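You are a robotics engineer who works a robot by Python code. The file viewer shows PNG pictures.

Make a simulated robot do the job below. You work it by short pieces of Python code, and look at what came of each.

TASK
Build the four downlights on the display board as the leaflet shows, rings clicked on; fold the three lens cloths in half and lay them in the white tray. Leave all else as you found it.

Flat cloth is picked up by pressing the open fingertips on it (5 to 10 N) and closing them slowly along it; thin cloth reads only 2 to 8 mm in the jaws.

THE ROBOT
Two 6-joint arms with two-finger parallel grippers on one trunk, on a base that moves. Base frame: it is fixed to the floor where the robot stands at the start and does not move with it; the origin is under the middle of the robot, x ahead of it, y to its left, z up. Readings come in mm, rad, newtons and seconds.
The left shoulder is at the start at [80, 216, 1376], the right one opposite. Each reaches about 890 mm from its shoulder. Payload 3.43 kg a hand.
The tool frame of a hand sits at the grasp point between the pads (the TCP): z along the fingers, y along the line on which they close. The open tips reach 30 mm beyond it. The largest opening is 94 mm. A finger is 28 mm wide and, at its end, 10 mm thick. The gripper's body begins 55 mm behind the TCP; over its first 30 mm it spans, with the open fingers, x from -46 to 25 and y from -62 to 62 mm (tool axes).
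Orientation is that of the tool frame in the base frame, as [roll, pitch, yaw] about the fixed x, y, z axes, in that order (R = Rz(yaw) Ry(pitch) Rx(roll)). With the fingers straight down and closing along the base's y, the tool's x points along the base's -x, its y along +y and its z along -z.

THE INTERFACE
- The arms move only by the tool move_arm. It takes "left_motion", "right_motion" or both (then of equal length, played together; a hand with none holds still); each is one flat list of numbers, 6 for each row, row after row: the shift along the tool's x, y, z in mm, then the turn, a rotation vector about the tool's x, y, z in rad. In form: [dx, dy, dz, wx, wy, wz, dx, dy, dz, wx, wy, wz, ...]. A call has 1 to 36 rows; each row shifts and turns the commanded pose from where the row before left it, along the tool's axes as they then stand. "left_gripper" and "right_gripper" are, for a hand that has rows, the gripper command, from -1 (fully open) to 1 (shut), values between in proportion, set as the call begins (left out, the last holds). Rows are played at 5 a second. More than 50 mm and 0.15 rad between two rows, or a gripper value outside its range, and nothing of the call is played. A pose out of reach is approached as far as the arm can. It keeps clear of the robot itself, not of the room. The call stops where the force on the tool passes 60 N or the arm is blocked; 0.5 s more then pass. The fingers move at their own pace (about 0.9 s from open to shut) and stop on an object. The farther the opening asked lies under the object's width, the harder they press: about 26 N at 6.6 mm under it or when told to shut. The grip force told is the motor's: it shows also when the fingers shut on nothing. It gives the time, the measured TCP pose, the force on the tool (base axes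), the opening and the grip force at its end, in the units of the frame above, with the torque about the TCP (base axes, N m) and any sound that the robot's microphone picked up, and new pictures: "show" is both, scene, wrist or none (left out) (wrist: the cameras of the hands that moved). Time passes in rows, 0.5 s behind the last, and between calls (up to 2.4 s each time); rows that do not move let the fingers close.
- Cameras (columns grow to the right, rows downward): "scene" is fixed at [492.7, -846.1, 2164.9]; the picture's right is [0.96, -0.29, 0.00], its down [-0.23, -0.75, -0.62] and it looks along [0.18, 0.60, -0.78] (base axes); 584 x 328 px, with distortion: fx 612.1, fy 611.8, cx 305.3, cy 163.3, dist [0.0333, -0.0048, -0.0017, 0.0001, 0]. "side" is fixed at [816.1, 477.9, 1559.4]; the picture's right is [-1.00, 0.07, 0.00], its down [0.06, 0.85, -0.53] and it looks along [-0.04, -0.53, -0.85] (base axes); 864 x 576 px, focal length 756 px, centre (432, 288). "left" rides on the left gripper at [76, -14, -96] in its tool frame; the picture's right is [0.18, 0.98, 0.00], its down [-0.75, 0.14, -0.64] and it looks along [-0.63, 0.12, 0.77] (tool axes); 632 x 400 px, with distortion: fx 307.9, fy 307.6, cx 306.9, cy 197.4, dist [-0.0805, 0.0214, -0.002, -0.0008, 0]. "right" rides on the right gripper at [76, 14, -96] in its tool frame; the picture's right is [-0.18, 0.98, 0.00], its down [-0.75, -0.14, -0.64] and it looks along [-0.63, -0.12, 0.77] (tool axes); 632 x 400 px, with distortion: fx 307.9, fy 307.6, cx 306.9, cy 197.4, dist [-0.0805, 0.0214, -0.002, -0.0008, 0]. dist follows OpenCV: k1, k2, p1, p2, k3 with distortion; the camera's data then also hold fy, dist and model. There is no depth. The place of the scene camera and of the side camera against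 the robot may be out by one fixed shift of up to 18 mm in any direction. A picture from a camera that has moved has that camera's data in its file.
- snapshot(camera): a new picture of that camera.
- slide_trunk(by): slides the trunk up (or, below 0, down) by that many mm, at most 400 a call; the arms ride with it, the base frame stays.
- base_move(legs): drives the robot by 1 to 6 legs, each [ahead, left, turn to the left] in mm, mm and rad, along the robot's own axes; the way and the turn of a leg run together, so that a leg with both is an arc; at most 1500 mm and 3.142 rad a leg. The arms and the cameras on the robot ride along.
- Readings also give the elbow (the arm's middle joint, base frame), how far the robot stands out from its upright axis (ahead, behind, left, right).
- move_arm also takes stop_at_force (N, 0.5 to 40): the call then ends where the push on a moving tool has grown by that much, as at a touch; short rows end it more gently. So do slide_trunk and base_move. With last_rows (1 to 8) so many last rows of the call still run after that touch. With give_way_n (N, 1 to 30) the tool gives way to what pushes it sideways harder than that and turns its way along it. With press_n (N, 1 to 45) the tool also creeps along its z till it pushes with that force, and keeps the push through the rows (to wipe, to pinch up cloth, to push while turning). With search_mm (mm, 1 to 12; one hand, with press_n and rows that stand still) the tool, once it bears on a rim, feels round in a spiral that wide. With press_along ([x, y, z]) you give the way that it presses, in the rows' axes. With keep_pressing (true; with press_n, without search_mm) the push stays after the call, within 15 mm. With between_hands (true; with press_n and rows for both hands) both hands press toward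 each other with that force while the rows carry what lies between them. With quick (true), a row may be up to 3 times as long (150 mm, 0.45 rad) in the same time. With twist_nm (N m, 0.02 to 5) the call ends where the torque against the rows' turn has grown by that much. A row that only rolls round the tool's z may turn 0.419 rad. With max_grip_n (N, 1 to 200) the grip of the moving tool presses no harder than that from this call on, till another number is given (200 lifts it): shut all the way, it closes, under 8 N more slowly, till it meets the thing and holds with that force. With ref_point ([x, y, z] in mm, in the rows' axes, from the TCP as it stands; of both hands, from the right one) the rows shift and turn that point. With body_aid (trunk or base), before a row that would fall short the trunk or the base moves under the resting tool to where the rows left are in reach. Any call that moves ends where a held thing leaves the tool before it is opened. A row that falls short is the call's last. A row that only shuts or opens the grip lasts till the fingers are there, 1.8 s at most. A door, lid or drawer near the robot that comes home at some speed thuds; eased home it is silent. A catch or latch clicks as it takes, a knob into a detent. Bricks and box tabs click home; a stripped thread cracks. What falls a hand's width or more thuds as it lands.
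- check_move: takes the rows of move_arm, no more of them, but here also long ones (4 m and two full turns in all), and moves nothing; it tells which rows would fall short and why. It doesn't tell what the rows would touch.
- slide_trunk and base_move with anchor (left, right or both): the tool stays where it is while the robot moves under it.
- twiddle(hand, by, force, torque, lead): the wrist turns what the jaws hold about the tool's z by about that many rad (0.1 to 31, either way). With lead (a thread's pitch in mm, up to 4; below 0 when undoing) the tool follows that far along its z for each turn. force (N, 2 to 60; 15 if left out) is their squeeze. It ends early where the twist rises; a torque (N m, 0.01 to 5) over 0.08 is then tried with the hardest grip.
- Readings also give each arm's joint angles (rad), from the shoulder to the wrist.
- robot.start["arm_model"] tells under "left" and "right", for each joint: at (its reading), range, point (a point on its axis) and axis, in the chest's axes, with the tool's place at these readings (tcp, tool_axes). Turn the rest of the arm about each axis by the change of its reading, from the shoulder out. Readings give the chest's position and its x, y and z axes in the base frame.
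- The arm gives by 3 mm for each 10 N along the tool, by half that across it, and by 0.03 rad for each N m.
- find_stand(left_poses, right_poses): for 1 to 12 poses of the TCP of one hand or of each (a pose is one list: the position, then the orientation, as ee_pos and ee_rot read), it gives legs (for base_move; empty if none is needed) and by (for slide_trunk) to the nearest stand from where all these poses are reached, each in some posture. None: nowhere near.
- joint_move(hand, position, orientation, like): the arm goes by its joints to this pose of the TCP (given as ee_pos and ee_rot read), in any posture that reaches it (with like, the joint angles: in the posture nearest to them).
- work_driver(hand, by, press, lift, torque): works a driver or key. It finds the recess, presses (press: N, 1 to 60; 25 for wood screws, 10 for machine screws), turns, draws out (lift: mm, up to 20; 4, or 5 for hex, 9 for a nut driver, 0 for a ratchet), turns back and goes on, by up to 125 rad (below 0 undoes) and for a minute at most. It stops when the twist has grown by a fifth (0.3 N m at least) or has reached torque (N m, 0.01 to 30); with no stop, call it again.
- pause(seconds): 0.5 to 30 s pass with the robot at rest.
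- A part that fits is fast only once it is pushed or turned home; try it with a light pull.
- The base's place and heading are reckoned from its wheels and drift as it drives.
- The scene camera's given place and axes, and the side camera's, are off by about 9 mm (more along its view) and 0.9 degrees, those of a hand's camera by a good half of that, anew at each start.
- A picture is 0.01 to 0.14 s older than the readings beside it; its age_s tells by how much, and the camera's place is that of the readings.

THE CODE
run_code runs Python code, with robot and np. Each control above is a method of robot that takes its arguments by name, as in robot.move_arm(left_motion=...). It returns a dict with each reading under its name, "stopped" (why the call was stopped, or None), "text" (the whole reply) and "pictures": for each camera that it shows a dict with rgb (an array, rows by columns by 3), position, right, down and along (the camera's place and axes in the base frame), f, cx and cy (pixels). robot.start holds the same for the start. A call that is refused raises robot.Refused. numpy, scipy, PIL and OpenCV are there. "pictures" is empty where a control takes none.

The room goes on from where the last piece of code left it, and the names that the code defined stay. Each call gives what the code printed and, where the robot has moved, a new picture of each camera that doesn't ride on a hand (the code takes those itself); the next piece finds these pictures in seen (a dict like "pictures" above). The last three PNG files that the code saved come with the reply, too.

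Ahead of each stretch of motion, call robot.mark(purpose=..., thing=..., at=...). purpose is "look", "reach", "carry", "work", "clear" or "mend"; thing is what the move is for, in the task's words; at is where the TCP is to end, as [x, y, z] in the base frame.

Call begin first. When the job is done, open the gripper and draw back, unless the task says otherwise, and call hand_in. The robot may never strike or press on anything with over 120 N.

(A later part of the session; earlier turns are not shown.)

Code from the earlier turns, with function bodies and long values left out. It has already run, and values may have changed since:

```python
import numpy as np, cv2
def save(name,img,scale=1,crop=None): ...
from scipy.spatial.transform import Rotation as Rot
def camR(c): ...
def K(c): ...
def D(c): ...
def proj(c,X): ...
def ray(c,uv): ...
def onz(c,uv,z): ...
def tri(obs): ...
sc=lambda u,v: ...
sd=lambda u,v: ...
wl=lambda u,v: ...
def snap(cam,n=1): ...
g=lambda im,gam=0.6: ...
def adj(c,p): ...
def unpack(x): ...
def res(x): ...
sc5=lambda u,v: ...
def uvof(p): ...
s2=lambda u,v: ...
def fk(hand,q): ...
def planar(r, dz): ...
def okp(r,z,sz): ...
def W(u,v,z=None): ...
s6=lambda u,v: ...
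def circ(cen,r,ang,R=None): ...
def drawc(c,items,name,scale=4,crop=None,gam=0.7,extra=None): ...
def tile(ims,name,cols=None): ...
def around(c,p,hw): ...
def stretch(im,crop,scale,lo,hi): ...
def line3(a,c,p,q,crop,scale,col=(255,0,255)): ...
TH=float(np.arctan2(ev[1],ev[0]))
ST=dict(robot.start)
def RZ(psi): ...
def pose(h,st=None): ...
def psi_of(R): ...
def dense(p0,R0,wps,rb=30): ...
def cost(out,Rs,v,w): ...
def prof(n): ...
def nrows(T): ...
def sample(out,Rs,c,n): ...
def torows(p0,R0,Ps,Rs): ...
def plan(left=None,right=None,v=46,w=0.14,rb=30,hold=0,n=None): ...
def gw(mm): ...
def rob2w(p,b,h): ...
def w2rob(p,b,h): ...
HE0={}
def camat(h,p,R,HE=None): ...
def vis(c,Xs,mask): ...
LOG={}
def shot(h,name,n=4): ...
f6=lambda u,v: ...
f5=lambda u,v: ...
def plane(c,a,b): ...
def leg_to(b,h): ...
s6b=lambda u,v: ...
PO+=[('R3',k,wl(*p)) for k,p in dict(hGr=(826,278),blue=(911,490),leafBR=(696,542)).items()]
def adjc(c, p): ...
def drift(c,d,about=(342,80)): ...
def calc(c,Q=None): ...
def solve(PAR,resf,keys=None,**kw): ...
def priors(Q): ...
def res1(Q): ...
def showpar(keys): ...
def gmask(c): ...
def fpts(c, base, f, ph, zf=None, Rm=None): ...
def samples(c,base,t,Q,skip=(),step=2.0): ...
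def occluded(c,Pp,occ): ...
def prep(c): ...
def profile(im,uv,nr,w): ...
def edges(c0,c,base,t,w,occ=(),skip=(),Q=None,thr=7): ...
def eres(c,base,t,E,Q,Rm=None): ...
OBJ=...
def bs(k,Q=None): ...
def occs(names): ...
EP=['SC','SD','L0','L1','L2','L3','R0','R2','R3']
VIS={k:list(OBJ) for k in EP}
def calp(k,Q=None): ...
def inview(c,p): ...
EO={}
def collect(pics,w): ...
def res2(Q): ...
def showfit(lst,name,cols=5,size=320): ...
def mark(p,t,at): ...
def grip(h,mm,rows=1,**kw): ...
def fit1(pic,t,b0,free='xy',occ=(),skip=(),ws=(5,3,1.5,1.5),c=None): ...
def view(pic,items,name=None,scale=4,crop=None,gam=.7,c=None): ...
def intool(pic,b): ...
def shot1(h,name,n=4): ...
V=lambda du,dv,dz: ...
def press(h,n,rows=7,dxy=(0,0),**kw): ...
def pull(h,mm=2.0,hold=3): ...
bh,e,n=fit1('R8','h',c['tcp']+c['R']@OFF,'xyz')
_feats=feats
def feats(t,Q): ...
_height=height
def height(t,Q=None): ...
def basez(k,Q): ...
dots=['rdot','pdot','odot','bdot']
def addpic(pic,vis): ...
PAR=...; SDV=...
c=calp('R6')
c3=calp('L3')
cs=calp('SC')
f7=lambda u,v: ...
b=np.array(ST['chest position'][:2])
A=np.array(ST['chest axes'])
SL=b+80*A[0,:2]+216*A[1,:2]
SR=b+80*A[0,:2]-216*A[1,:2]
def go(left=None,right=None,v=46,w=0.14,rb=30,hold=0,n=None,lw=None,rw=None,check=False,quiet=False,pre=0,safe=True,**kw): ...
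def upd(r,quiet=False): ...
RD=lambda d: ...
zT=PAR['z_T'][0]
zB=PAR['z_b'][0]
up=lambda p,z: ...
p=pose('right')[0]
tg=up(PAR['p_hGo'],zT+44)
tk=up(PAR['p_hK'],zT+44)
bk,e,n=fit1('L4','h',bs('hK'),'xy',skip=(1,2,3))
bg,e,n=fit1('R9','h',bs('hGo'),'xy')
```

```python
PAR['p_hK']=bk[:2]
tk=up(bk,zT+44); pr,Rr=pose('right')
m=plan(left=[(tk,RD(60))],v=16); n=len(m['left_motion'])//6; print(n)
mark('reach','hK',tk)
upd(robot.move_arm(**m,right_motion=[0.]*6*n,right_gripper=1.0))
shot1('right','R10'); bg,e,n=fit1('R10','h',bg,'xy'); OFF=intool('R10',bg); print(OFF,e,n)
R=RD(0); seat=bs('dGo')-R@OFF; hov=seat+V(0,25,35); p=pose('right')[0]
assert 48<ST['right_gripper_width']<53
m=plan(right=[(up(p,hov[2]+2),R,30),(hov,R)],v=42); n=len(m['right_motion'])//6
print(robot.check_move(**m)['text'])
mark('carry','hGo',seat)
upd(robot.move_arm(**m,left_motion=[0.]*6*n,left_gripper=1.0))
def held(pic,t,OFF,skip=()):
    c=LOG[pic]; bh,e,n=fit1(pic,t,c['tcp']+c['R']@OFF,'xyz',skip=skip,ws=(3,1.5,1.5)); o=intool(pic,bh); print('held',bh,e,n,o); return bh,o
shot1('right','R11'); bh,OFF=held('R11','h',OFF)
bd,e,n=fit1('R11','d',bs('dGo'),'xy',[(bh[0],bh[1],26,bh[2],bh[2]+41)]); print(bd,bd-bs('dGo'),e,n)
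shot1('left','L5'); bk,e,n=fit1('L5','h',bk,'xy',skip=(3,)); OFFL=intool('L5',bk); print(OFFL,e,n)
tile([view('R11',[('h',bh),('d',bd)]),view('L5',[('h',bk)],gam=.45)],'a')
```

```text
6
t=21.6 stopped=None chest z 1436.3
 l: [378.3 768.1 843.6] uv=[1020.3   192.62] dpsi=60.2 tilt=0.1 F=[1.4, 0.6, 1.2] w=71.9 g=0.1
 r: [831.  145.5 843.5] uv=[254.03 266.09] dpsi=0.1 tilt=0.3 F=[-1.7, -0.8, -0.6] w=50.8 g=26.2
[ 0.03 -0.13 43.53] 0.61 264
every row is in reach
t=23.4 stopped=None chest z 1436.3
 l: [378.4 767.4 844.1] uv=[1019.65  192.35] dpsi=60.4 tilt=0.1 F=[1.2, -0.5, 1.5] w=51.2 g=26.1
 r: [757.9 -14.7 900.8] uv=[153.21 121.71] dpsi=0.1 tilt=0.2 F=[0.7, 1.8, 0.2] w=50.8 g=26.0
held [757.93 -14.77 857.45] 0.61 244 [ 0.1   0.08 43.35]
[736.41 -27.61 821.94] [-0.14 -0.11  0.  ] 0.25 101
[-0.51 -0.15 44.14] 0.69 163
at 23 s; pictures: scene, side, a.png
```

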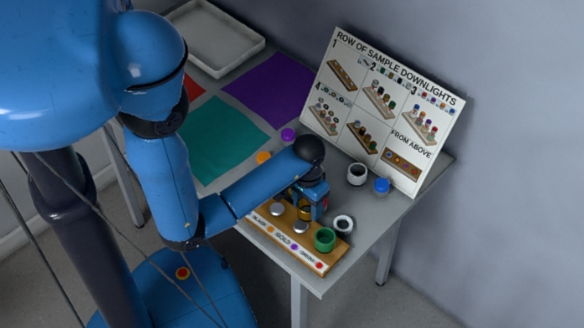

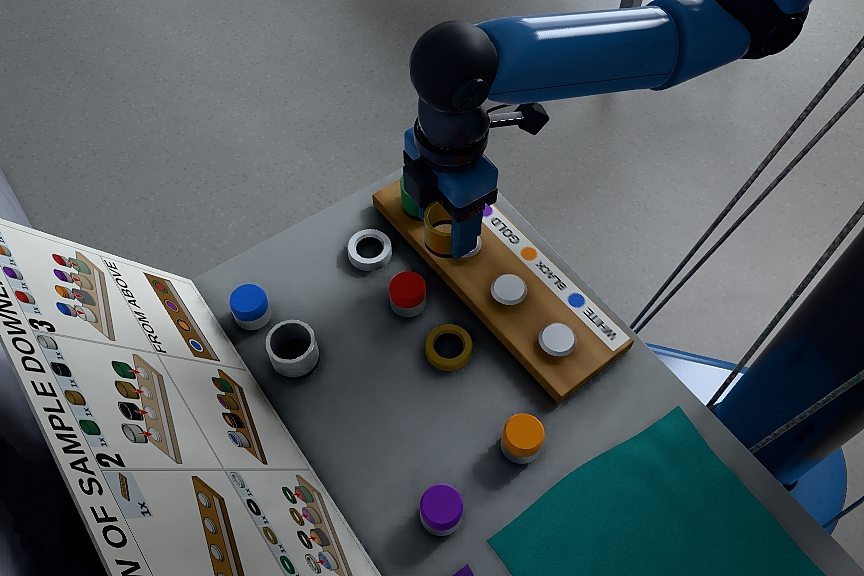

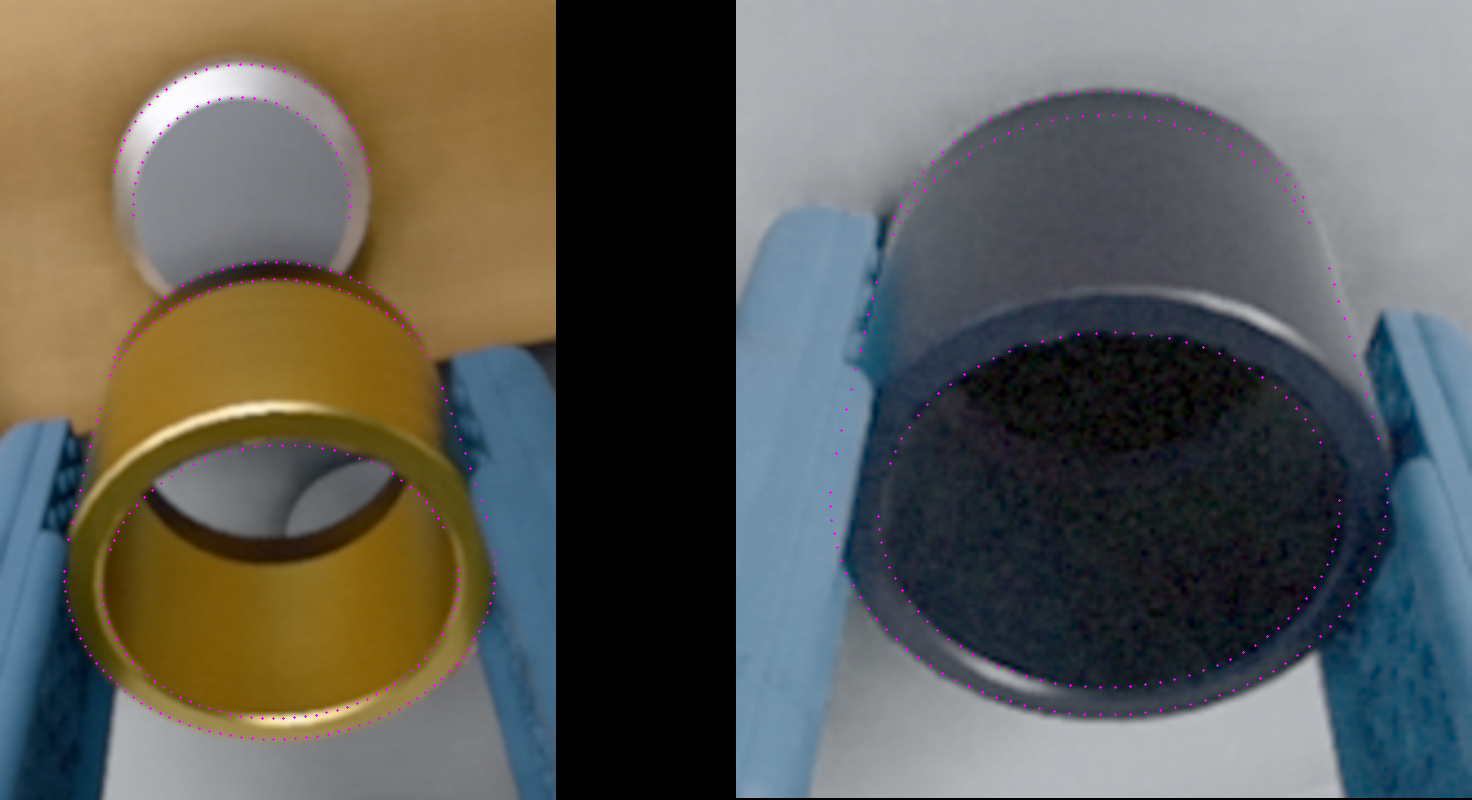

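```python
def insert(h,name,seat,R,over,force,rows=7,via=26):
    mark('carry',name,seat)
    go(**{h:[(seat+[0,0,via],R,15),(seat+[0,0,over],R)]},v=16,quiet=True)
    p=pose(h)[0]; print('err',p-seat)
    if np.hypot(*(p-seat)[:2])>1.6: raise RuntimeError('off')
    mark('work',name,seat)
    r=press(h,force,rows,(seat-p)[:2]); print('vs seat',pose(h)[0]-seat); return r
seat=up(bd,zB)-R@OFF
r=insert('right','hGo',seat,R,14,14)
shot1('right','R12'); bh,o=held('R12','h',OFF); save('a',g(LOG['R12']['rgb'],.8),2)
```

```text
err [-0.03  0.13 14.2 ]
t=26.2 stopped=None chest z 1436.5
 l: [377.9 767.5 843.7] uv=[1019.99  191.97] dpsi=60.4 tilt=0.0 F=[1.8, -1.3, 0.9] w=51.2 g=26.5
 r: [736.9 -26.9 865.3] uv=[153.38  97.43] dpsi=-0.3 tilt=0.2 F=[-1.8, -1.1, 14.9] w=50.8 g=25.9
vs seat [0.37 0.73 0.  ]
held [736.74 -27.16 822.36] 0.65 269 [ 0.14 -0.07 42.94]
at 26 s; pictures: scene, side, a.png
```

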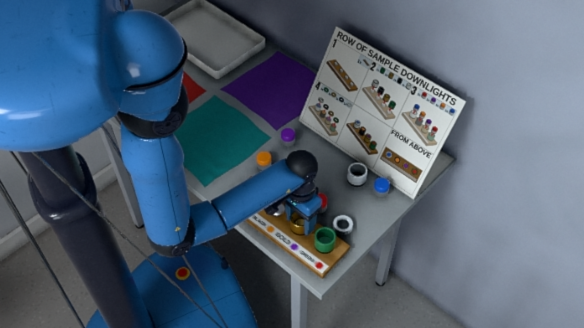

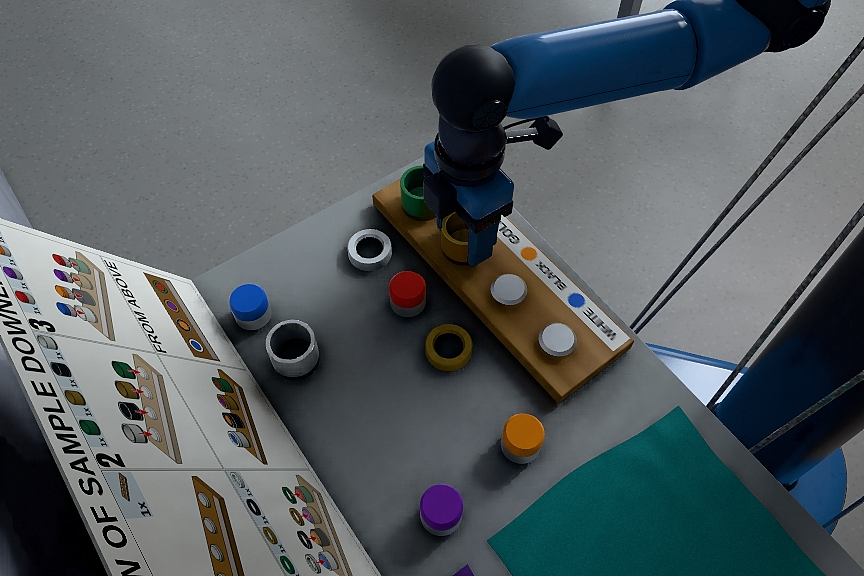

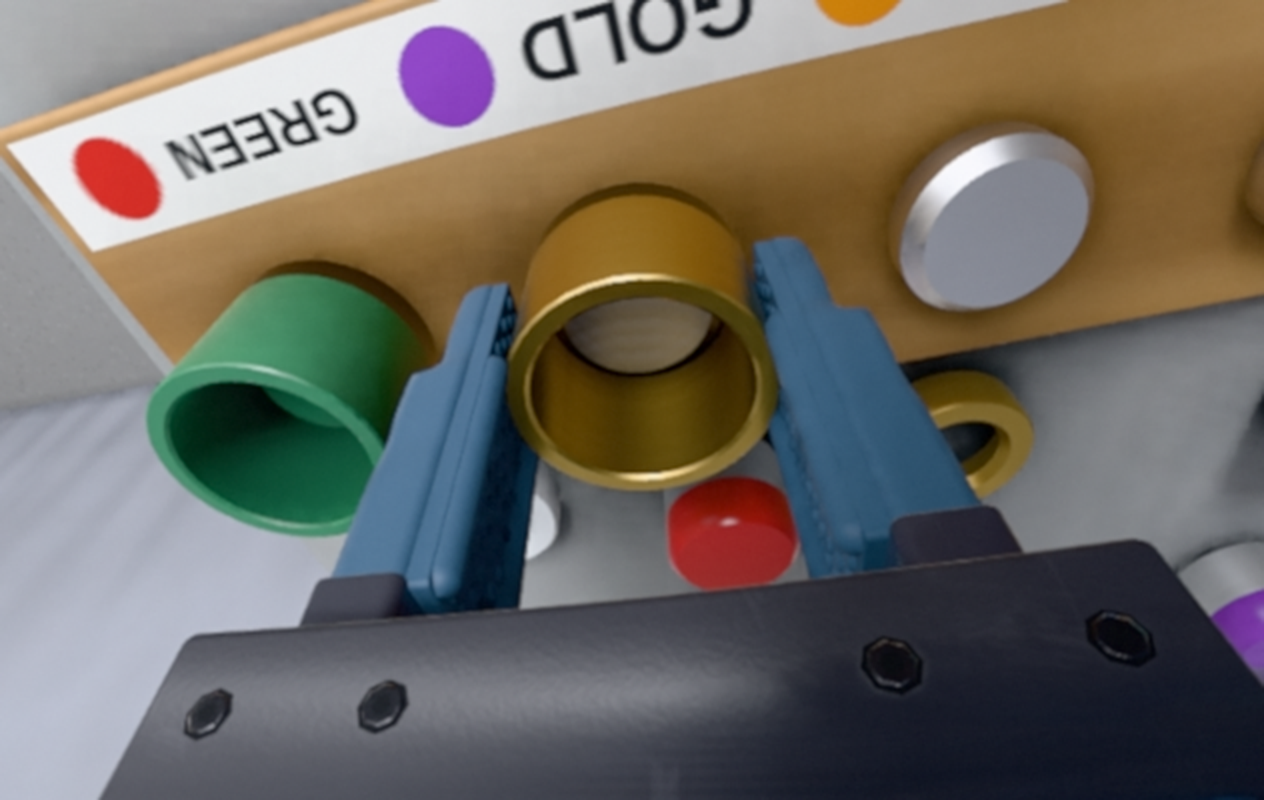

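```python
def go(left=None,right=None,v=46,w=0.14,rb=30,hold=0,n=None,lw=None,rw=None,check=False,quiet=False,pre=0,safe=True,relief=None,**kw):
    m=plan(left,right,v,w,rb,hold,n)
    for k in m:
        a=[0.]*6*pre
        if relief and k[:-7] in relief:
            d=pose(k[:-7])[1].T@[0,0,relief[k[:-7]]]; a[:3]=[float(x) for x in d]
        m[k]=a+m[k]
    if check or safe:
        t=robot.check_move(**m)['text']
        if check or 'every row is in reach' not in t:
            print({k:len(x)//6 for k,x in m.items()},t)
            if check: return
            raise RuntimeError('not in reach')
    if lw is not None: kw['left_gripper']=gw(lw)
    if rw is not None: kw['right_gripper']=gw(rw)
    r=upd(robot.move_arm(**m,**kw),quiet)
    if r['stopped']: raise RuntimeError('stopped: '+str(r['stopped']))
    return r
HP={'hGr':np.array([780.4,-93.5]),'hGo':bh[:2]}
p=pose('right')[0]; tg=up(PAR['p_hW'],zT+44)
mark('reach','hW',tg)
go(right=[(up(p,915),RD(0),20),(up(tg,915),RD(-20),35),(tg,RD(-20))],rw=63,pre=2,relief={'right':6},v=42)
print(pose('right')[0]-tg)
assert np.linalg.norm(pose('right')[0]-tg)<4
grip('right',0)
shot1('right','R13'); b,e,n=fit1('R13','h',bs('hW'),'xy'); OFF=intool('R13',b); print(OFF,e,n)
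R=RD(0); seat=bs('dW')-R@OFF; hov=seat+V(0,25,35); p=pose('right')[0]
mark('carry','hW',seat)
go(right=[(up(p,hov[2]+2),None,30),(hov,R)],v=44)
shot1('right','R14'); bh,OFF=held('R14','h',OFF)
bd,e,n=fit1('R14','d',bs('dW'),'xy',[(bh[0],bh[1],26,bh[2],bh[2]+41)]); print(bd,bd-bs('dW'),e,n)
view('R14',[('h',bh),('d',bd)],'a');
```

```text
t=29.0 stopped=None chest z 1436.3
 l: [378.5 767.4 843.9] uv=[1019.6   192.44] dpsi=60.4 tilt=0.0 F=[1.7, -1.8, 1.9] w=51.2 g=25.5
 r: [931.8  94.  845.1] uv=[158.45 326.73] dpsi=-20.0 tilt=0.2 F=[-0.5, -0.4, 0.8] w=62.7 g=0.2
[-0.43  0.65  1.13]
t=30.2 stopped=None chest z 1436.3
 l: [378.4 767.4 844. ] uv=[1019.65  192.35] dpsi=60.4 tilt=0.0 F=[1.7, -1.7, 1.9] w=51.2 g=26.3
 r: [931.4  93.2 845.2] uv=[157.96 325.97] dpsi=-20.0 tilt=0.2 F=[-0.5, -0.7, 2.0] w=51.5 g=25.7
[-0.89 -0.08 45.23] 0.49 256
t=32.4 stopped=None chest z 1436.3
 l: [378.4 767.4 844. ] uv=[1019.65  192.35] dpsi=60.4 tilt=0.0 F=[1.7, -1.8, 1.8] w=51.2 g=25.8
 r: [668.3 117.7 902.3] uv=[312.77 111.84] dpsi=-0.0 tilt=0.2 F=[0.3, -1.4, -0.5] w=51.5 g=26.0
held [668.94 117.96 857.46] 0.51 266 [-0.51 -0.17 44.84]
[647.96 105.94 821.94] [-0.16  0.37  0.  ] 0.24 83
at 32 s; pictures: scene, side, a.png
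```

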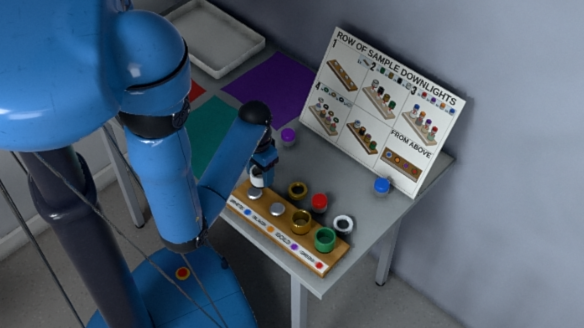

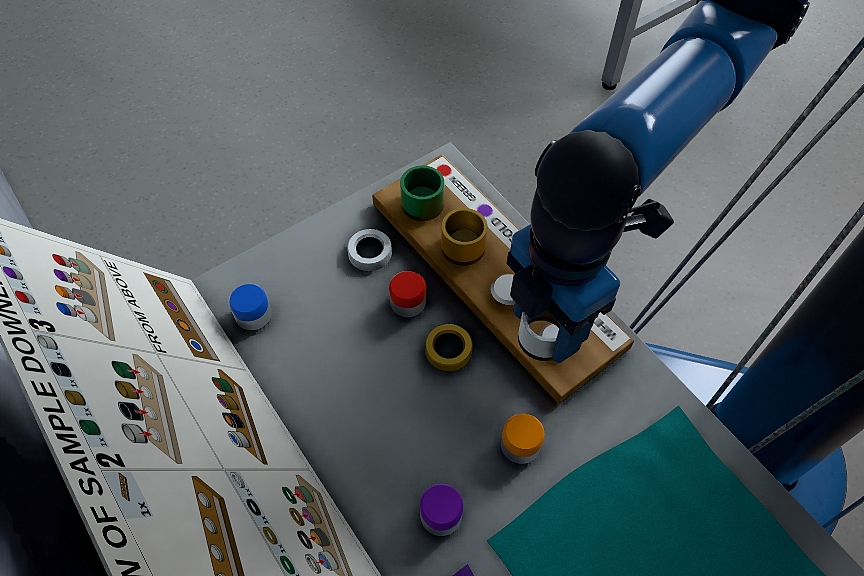

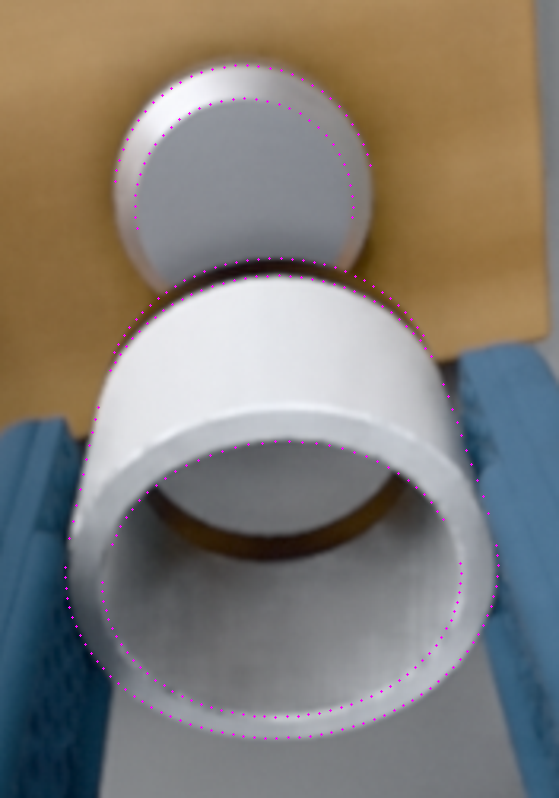

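```python
seat=up(bd,zB)-R@OFF
r=insert('right','hW',seat,R,14,14)
shot1('right','R15'); bh,o=held('R15','h',OFF); HP['hW']=bh[:2]
assert abs(bh[2]-zB)<1.2
zL=zT+height('l')+30-10.0; print(zL)
p=pose('right')[0]; tg=up(PAR['p_red'],zL)
mark('reach','red',tg)
go(right=[(up(p,915),RD(0),20),(up(tg,912),None,28),(tg,RD(-30))],rw=63,pre=2,relief={'right':5.3},v=40)
print(pose('right')[0]-tg)
assert np.linalg.norm(pose('right')[0]-tg)<4
shot1('right','R16'); b,e,n=fit1('R16','l',bs('red'),'xy'); print(b-bs('red'),e,n)
grip('right',0)
shot1('right','R17'); b,e,n=fit1('R17','l',bs('red'),'xy'); OFF=intool('R17',b); print(OFF,e,n)
view('R17',[('l',b)],'a');
```

```text
err [ 0.67 -0.13 13.82]
t=35.1 stopped=None chest z 1436.4
 l: [377.8 767.1 844.1] uv=[1019.69  191.68] dpsi=60.4 tilt=0.1 F=[-0.3, -1.2, 1.9] w=51.2 g=26.0
 r: [647.7 105.7 867.2] uv=[312.91  88.  ] dpsi=-0.0 tilt=0.2 F=[-1.2, -1.9, 14.0] w=51.5 g=26.4
vs seat [ 0.27 -0.13  0.42]
held [648.27 106.09 822.07] 0.57 267 [-0.69 -0.12 45.13]
858.2155859647644
t=37.8 stopped=None chest z 1436.3
 l: [378.4 767.5 843.9] uv=[1019.73  192.4 ] dpsi=60.4 tilt=0.0 F=[0.7, -0.6, 1.6] w=51.2 g=25.6
 r: [804.8  31.8 858.9] uv=[169.42 185.74] dpsi=-29.9 tilt=0.4 F=[-0.8, 0.3, 1.8] w=63.4 g=0.1
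[-0.64 -0.09  0.68]
[ 0.17 -0.01  0.  ] 0.59 163
t=39.2 stopped=None chest z 1436.3
 l: [378.5 767.4 844. ] uv=[1019.6   192.44] dpsi=60.4 tilt=0.0 F=[0.7, -0.7, 1.4] w=51.2 g=26.1
 r: [804.8  32.4 859. ] uv=[169.94 186.04] dpsi=-29.9 tilt=0.5 F=[-1.8, -0.7, 1.0] w=38.9 g=25.8
[-0.37  0.21 59.04] 0.51 122
at 39 s; pictures: scene, side, a.png
```

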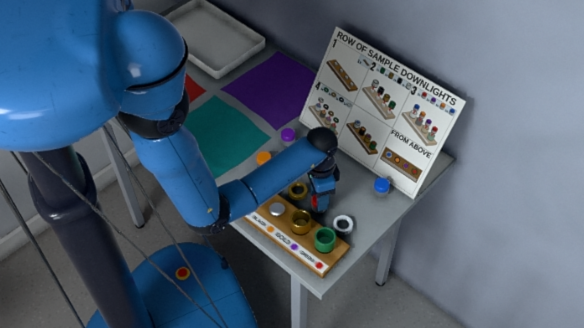

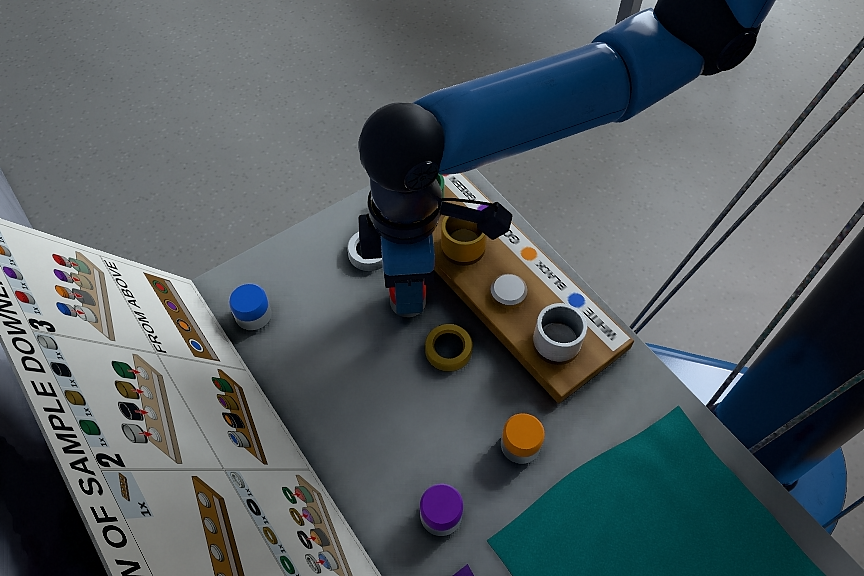

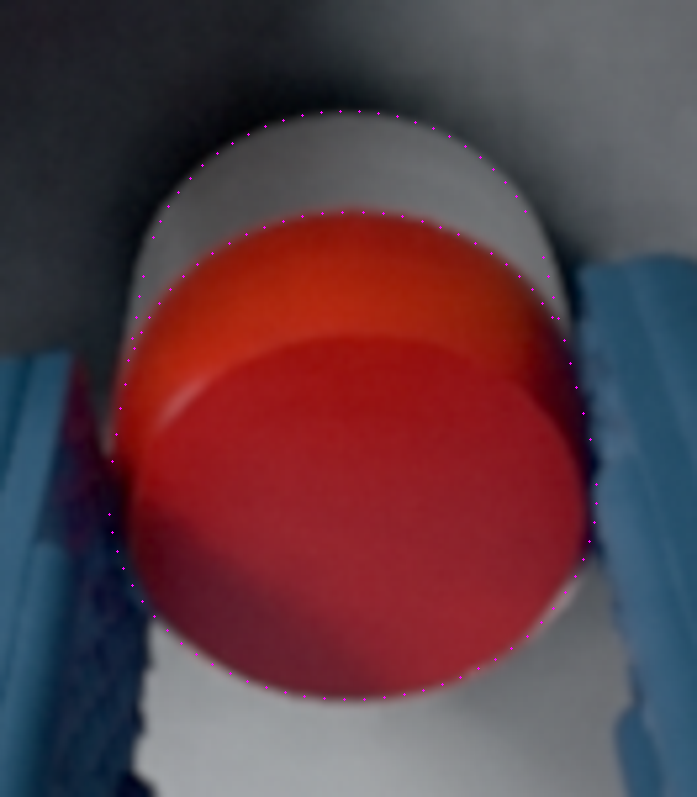

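```python
RL=RD(-55); seatL=bs('dK')-RL@OFFL; hov=seatL-RL[:,0]*18+[0,0,48]
pl=pose('left')[0]; pr=pose('right')[0]; park=W(-30,170,935)
mark('carry','hK',seatL)
go(left=[(pl+V(-5,5,65),RD(60),40),(W(620,300,925),RD(0),260),(hov,RL)],right=[(up(pr,935),None,40),(park,RD(-30))],v=46)
shot1('left','L6'); bh,OFFL=held('L6','h',OFFL,skip=(3,))
bd,e,n=fit1('L6','d',bs('dK'),'xy',[(bh[0],bh[1],26,bh[2],bh[2]+41)]); print(bd,bd-bs('dK'),e,n)
print(fit1('L6','d',bs('dK'),'xyz',[(bh[0],bh[1],26,bh[2],bh[2]+41)]))
for k in('hGo','hGr'): print(k,fit1('L6','h',up(HP[k],zB),'xyz',[(bh[0],bh[1],26,bh[2],bh[2]+41)]),HP[k])
shot1('right','R18'); bl,OFF=held('R18','l',OFF)
tile([view('L6',[('h',bh),('d',bd)],gam=.55),view('R18',[('l',bl)])],'a'); save('b',g(LOG['L6']['rgb'],.7),2)
```

```text
t=43.9 stopped=None chest z 1436.3
 l: [707.1  31.4 913.4] uv=[218.73 101.39] dpsi=-55.2 tilt=0.2 F=[0.4, -0.4, -0.2] w=51.2 g=25.9
 r: [ 894.1 -149.4  934.6] uv=[-32.01 170.56] dpsi=-29.9 tilt=0.3 F=[-1.4, -1.9, -1.4] w=38.9 g=26.1
held [704.92  31.32 871.09] 0.5 190 [ 2.03 -1.14 42.3 ]
[691.03  38.68 821.94] [-1.33 -0.32  0.  ] 0.2 90
(array([691.02,  38.68, 822.02]), 0.2, 90)
hGo (array([734.23, -29.63, 825.97]), 0.45, 14) [736.74 -27.16]
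hGr (array([767.48, -80.9 , 838.36]), 0.11, 17) [780.4 -93.5]
held [ 894.39 -149.1   875.51] 0.28 81 [-0.41 -0.04 59.09]
at 44 s; pictures: scene, side, a.png, b.png
```

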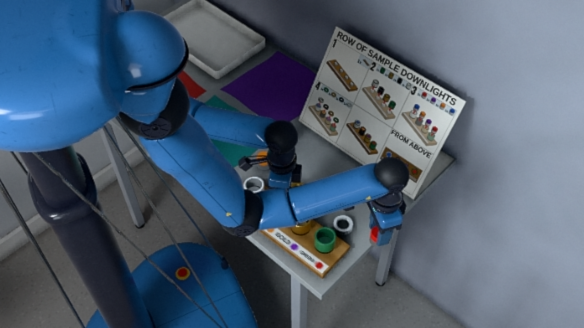

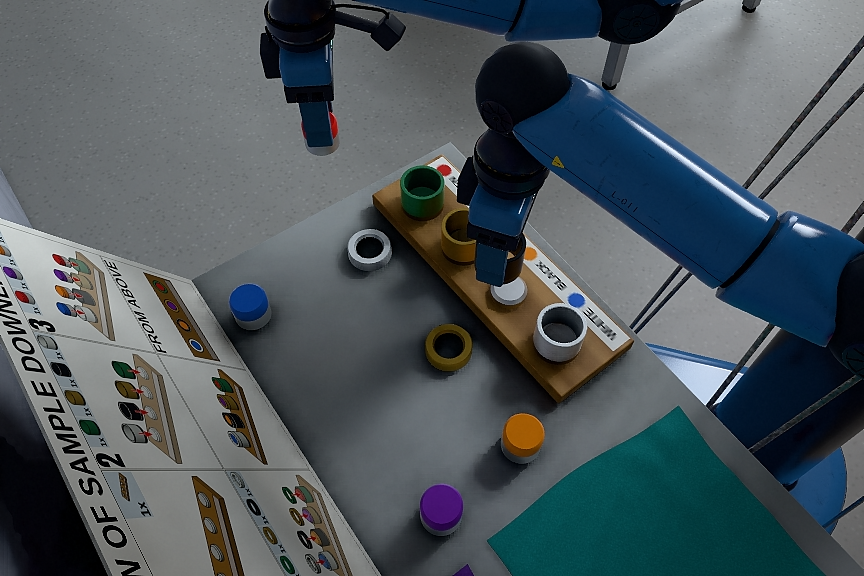

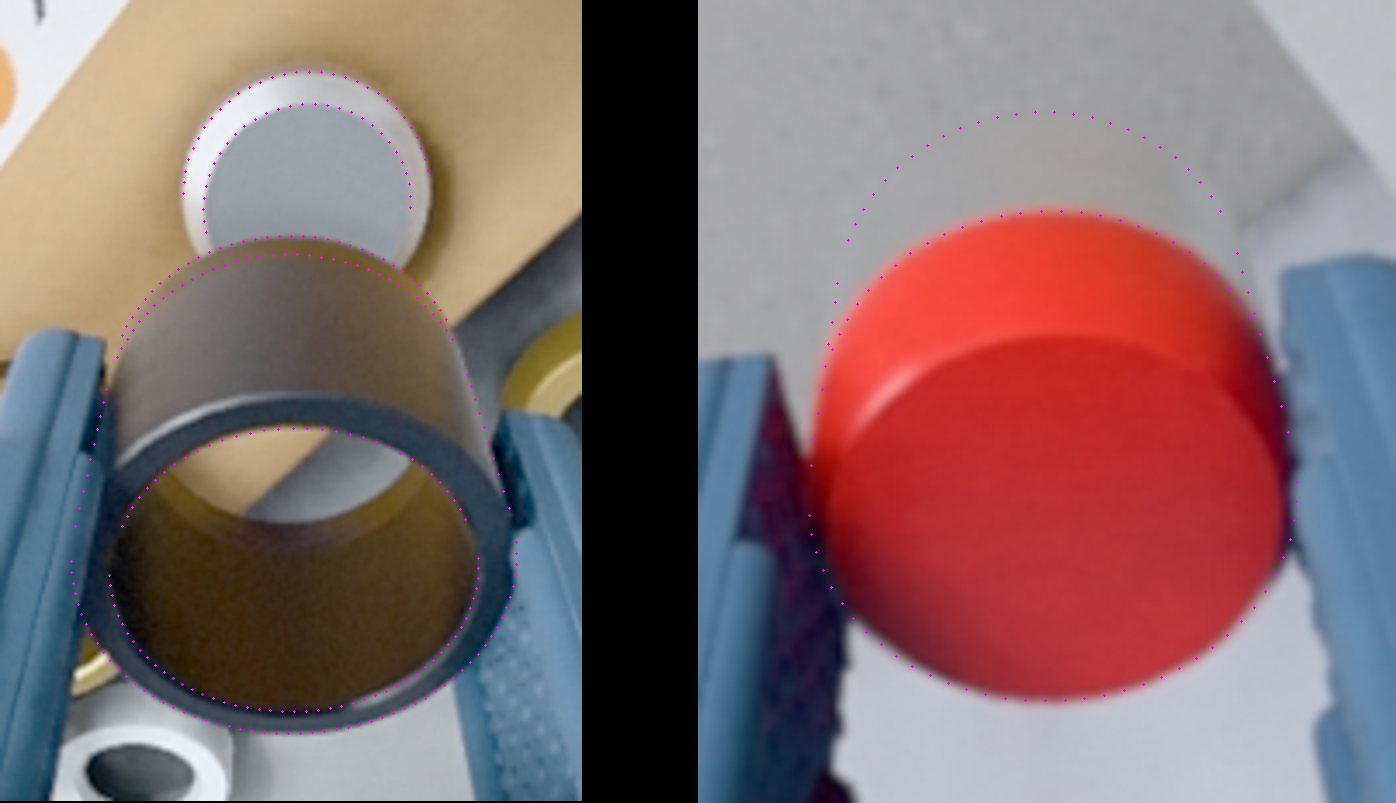

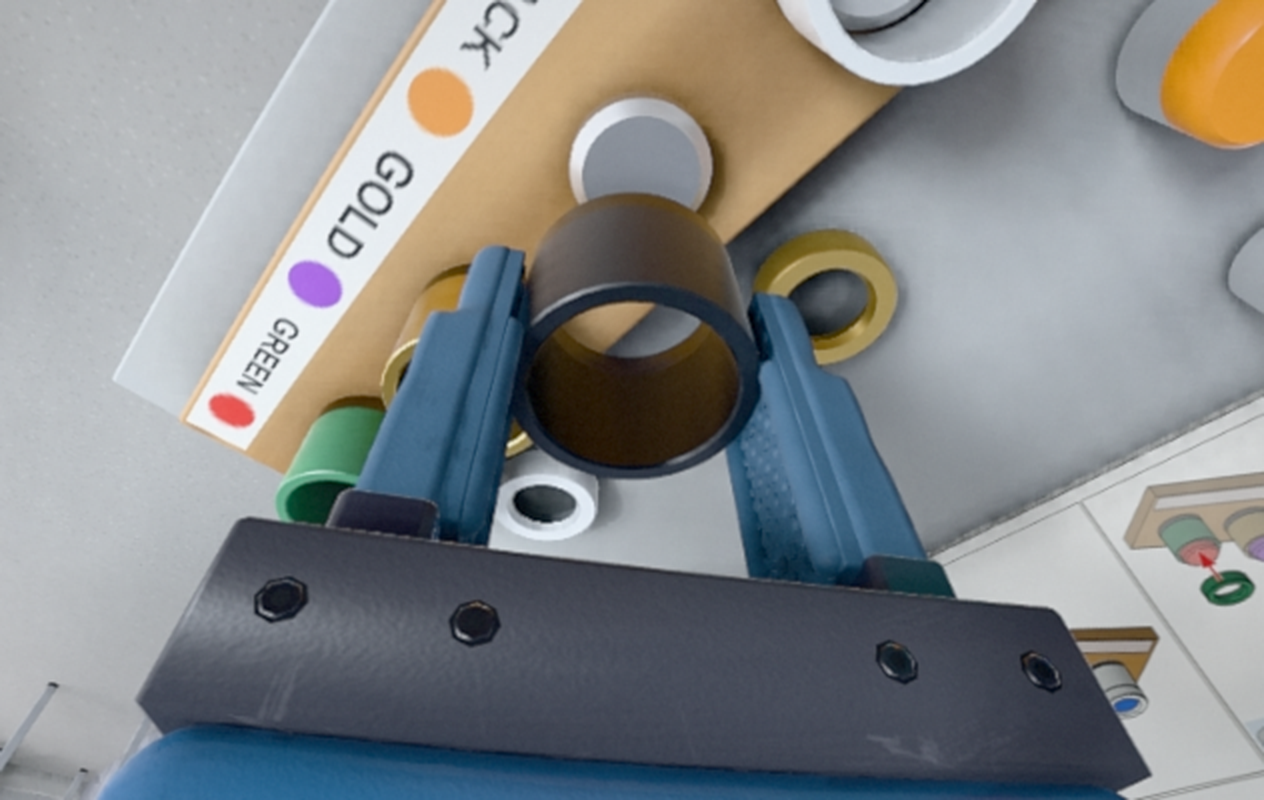

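```python
for k in('L3','L4','L5','L6'):
    c=LOG[k]; print(k,c['R'].T@(c['position']-c['tcp']),np.degrees(Rot.from_matrix((camR(c)@c['R']).T@HE0[c['hand']][1]).as_rotvec()))
for k in('R3','R4','R5','R11','R14','R17','R18'):
    c=LOG[k]; print(k,c['R'].T@(c['position']-c['tcp']),np.degrees(Rot.from_matrix((camR(c)@c['R']).T@HE0[c['hand']][1]).as_rotvec()))
def incam(pic,b): c=calc(LOG[pic]); return camR(c)@(b-c['position'])
def fromcam(pic,x): c=calc(LOG[pic]); return c['position']+camR(c).T@x
b5=fit1('L5','h',bk,'xyz',skip=(3,)); print(bk,b5,incam('L5',bk),incam('L5',b5[0]),incam('L6',bh))
print('L5 pose carried to L6',fromcam('L6',incam('L5',bk)),'fit',bh)
cr=(240,80,400,250)
tile([drawc(LOG[k],[],None,5,cr,.5) for k in('L5','L6')],'a')
shot1('side','S6'); view('S6',[('h',bh),('d',bs('dK'))],'b',gam=.5);
```

```text
L3 [ 76.65 -13.48 -95.85] [ 0.06 -0.21 -0.09]
L4 [ 76.46 -13.38 -95.97] [ 0.06 -0.12 -0.07]
L5 [ 76.33 -13.45 -95.96] [ 0.03 -0.1   0.02]
L6 [ 77.4  -14.72 -96.11] [-0.04  0.06  0.02]
R3 [ 76.21  14.14 -96.08] [ 0.01 -0.07  0.02]
R4 [ 76.06  14.11 -96.1 ] [ 0.01 -0.04  0.02]
R5 [ 76.28  13.99 -96.  ] [-0.06 -0.09  0.02]
R11 [ 76.35  13.91 -96.1 ] [-0.08 -0.09  0.02]
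R14 [ 76.16  14.05 -96.28] [-0.05  0.02  0.07]
R17 [ 76.16  13.99 -96.05] [-0.07 -0.03 -0.01]
R18 [ 76.15  14.14 -95.97] [-0.05 -0.01  0.  ]
[378.52 768.   799.97] (array([378.25, 766.96, 801.63]), 0.32, 185) [  3.48 -27.16 157.92] [  3.95 -26.82 156.03] [  3.78 -26.74 155.81]
L5 pose carried to L6 [705.86  30.79 869.21] fit [704.92  31.32 871.09]
at 44 s; pictures: a.png, b.png
```

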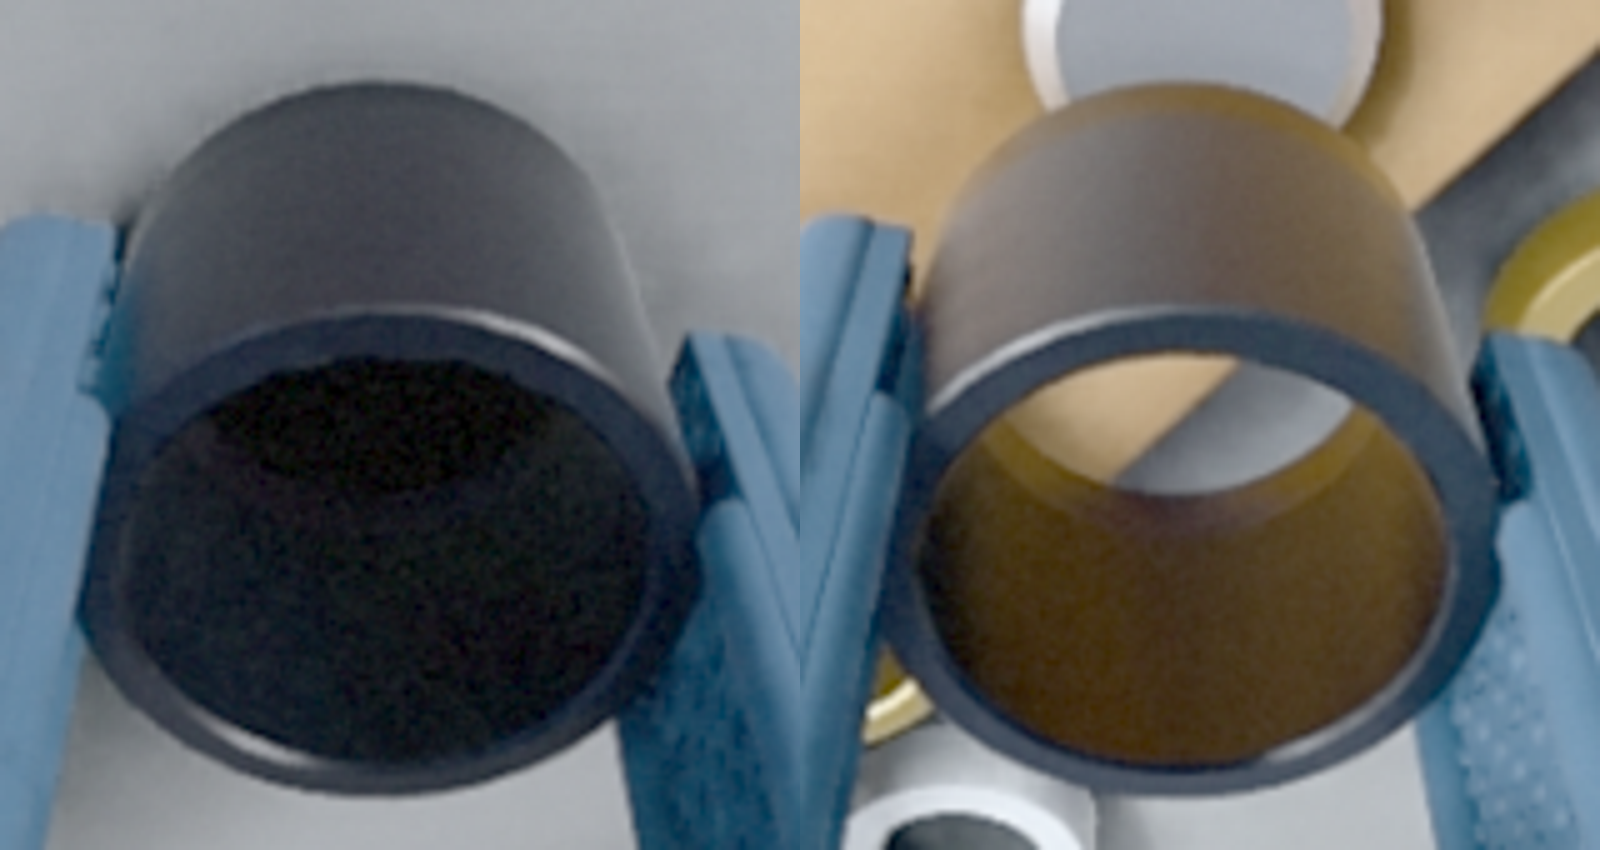

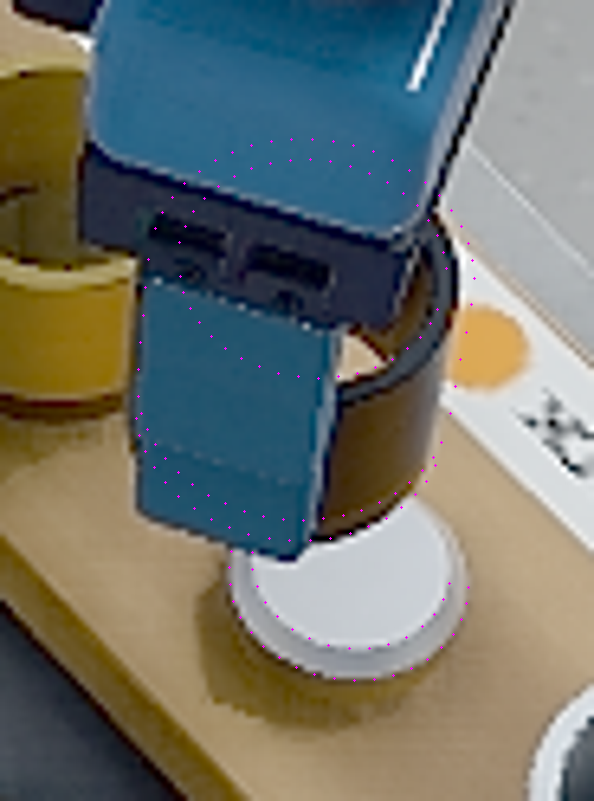

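```python
pl=pose('left')[0]; hb=np.array([705.1,31.2,870.8]); seatL=pl+(np.array([691.03,38.68,zB])-hb)
RL=pose('left')[1]; RL=RZ(psi_of(RL))
r=insert('left','hK',seatL,RL,14,14,via=38)
shot1('left','L7'); bh,o=held('L7','h',OFFL,skip=(3,)); HP['hK']=PAR['p_dK'].copy()
save('a',g(LOG['L7']['rgb'],.7),2)
```

```text
err [-0.23  0.12 14.16]
t=46.9 stopped=None chest z 1436.4
 l: [693.5  38.7 865.4] uv=[231.93  93.39] dpsi=-55.2 tilt=0.2 F=[0.2, 1.1, 13.4] w=51.2 g=25.7
 r: [ 892.4 -148.5  934.6] uv=[-30.38 169.55] dpsi=-29.9 tilt=0.1 F=[-0.9, -2.9, -0.8] w=38.9 g=25.6
vs seat [ 0.47 -0.18  0.86]
held [691.43  38.6  823.43] 0.61 206 [ 1.97 -0.97 41.96]
at 47 s; pictures: scene, side, a.png
```

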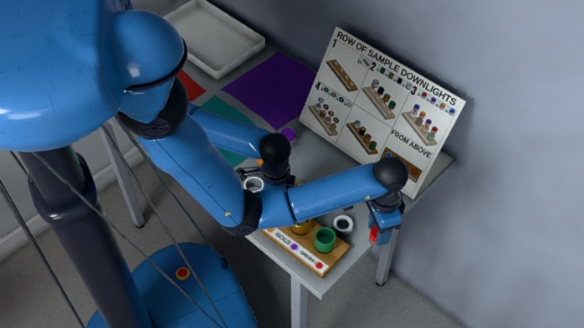

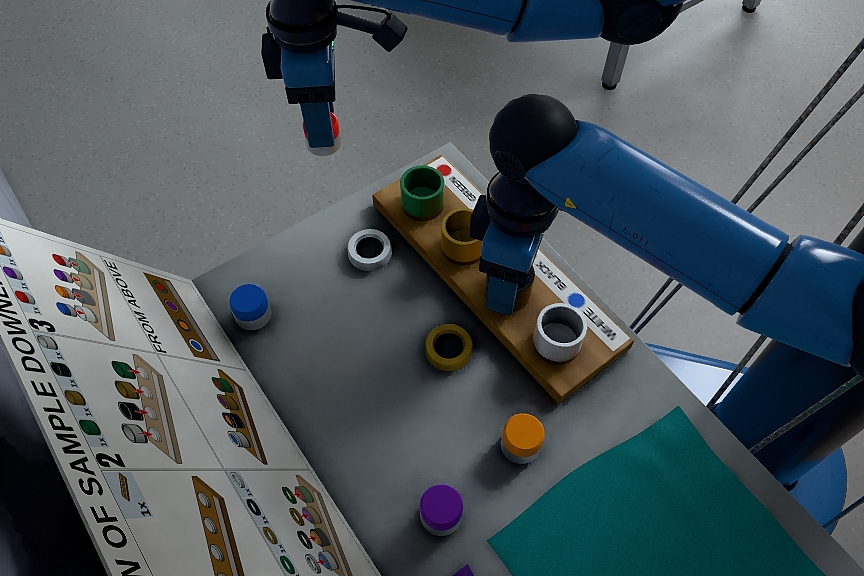

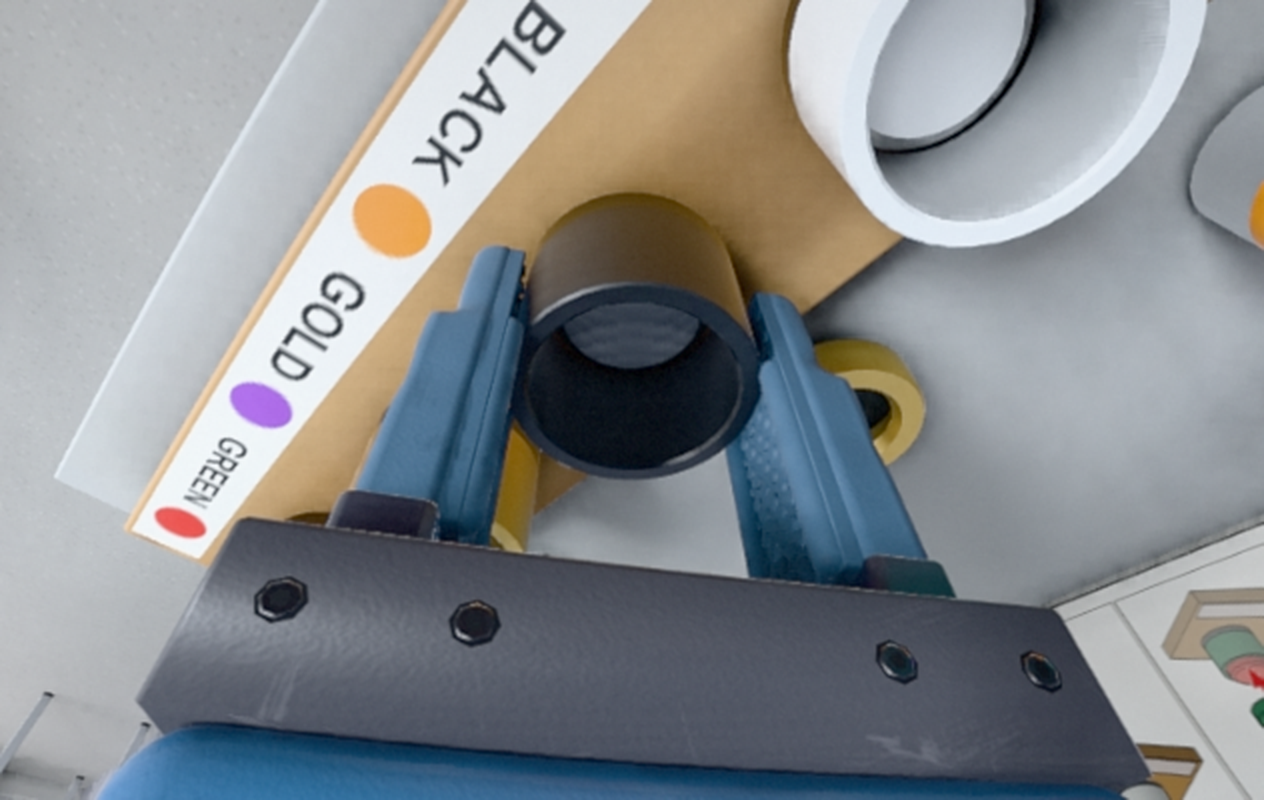

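```python
zS=zB+height('d'); zH=zB+height('h'); print(zS,zH)
R=RD(-30); seat=up(HP['hGr'],zS)-R@OFF; hov=seat-R[:,0]*22+[0,0,40]
pl=pose('left')[0]; tg=up(PAR['p_rGr'],890)
mark('carry','red',seat)
go(left=[(up(pl,920),RD(-55),25),(W(620,300,925),RD(-10),260),(tg,RD(30))],right=[(hov,R)],lw=64,pre=2,relief={'left':5.3},v=46)
shot1('right','R19'); bl,OFF=held('R19','l',OFF)
ol=[(bl[0],bl[1],20,bl[2],bl[2]+38)]
for fr in('xyz','xy'):
    bd,e,n=fit1('R19','h',up(HP['hGr'],zB),fr,ol); print(bd,bd[:2]-HP['hGr'],e,n)
shot1('side','S7')
for k in HP: print(k,fit1('S7','h',up(HP[k],zB),'xy'),HP[k])
shot1('left','L8')
for fr in('xyz','xy'):
    br,e,n=fit1('L8','r',bs('rGr'),fr); print(br,br-bs('rGr'),e,n)
tile([view('R19',[('l',bl),('h',bd)]),view('L8',[('r',br)])],'a'); save('b',g(LOG['L8']['rgb'],.7),2)
```

```text
833.9360070409215 863.0528772167381
t=52.3 stopped=None chest z 1436.3
 l: [430.8 833.7 890.4] uv=[1050.12  271.17] dpsi=30.1 tilt=0.3 F=[-0.7, -1.2, 1.5] w=64.4 g=0.0
 r: [803.2 -94.4 933.1] uv=[ 61.55 120.22] dpsi=-29.9 tilt=0.3 F=[-0.2, 1.6, -0.9] w=38.9 g=25.8
held [803.4  -94.21 874.46] 0.37 122 [-0.44 -0.02 58.64]
[779.88 -93.94 821.84] [-0.52 -0.44] 0.65 153
[779.86 -93.93 821.94] [-0.54 -0.43] 0.65 153
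hGr (array([779.85, -94.02, 821.94]), 0.48, 129) [780.4 -93.5]
hGo (array([737.03, -27.11, 821.94]), 0.42, 153) [736.74 -27.16]
hW (array([648.42, 106.07, 821.94]), 0.41, 154) [648.27 106.09]
hK (array([693.23,  38.58, 821.94]), 0.42, 145) [692.37  39.  ]
[432.18 833.05 800.18] [ 0.41 -0.63  0.21] 0.42 146
[432.2  833.14 799.97] [ 0.43 -0.55  0.  ] 0.43 146
at 52 s; pictures: scene, side, a.png, b.png
```

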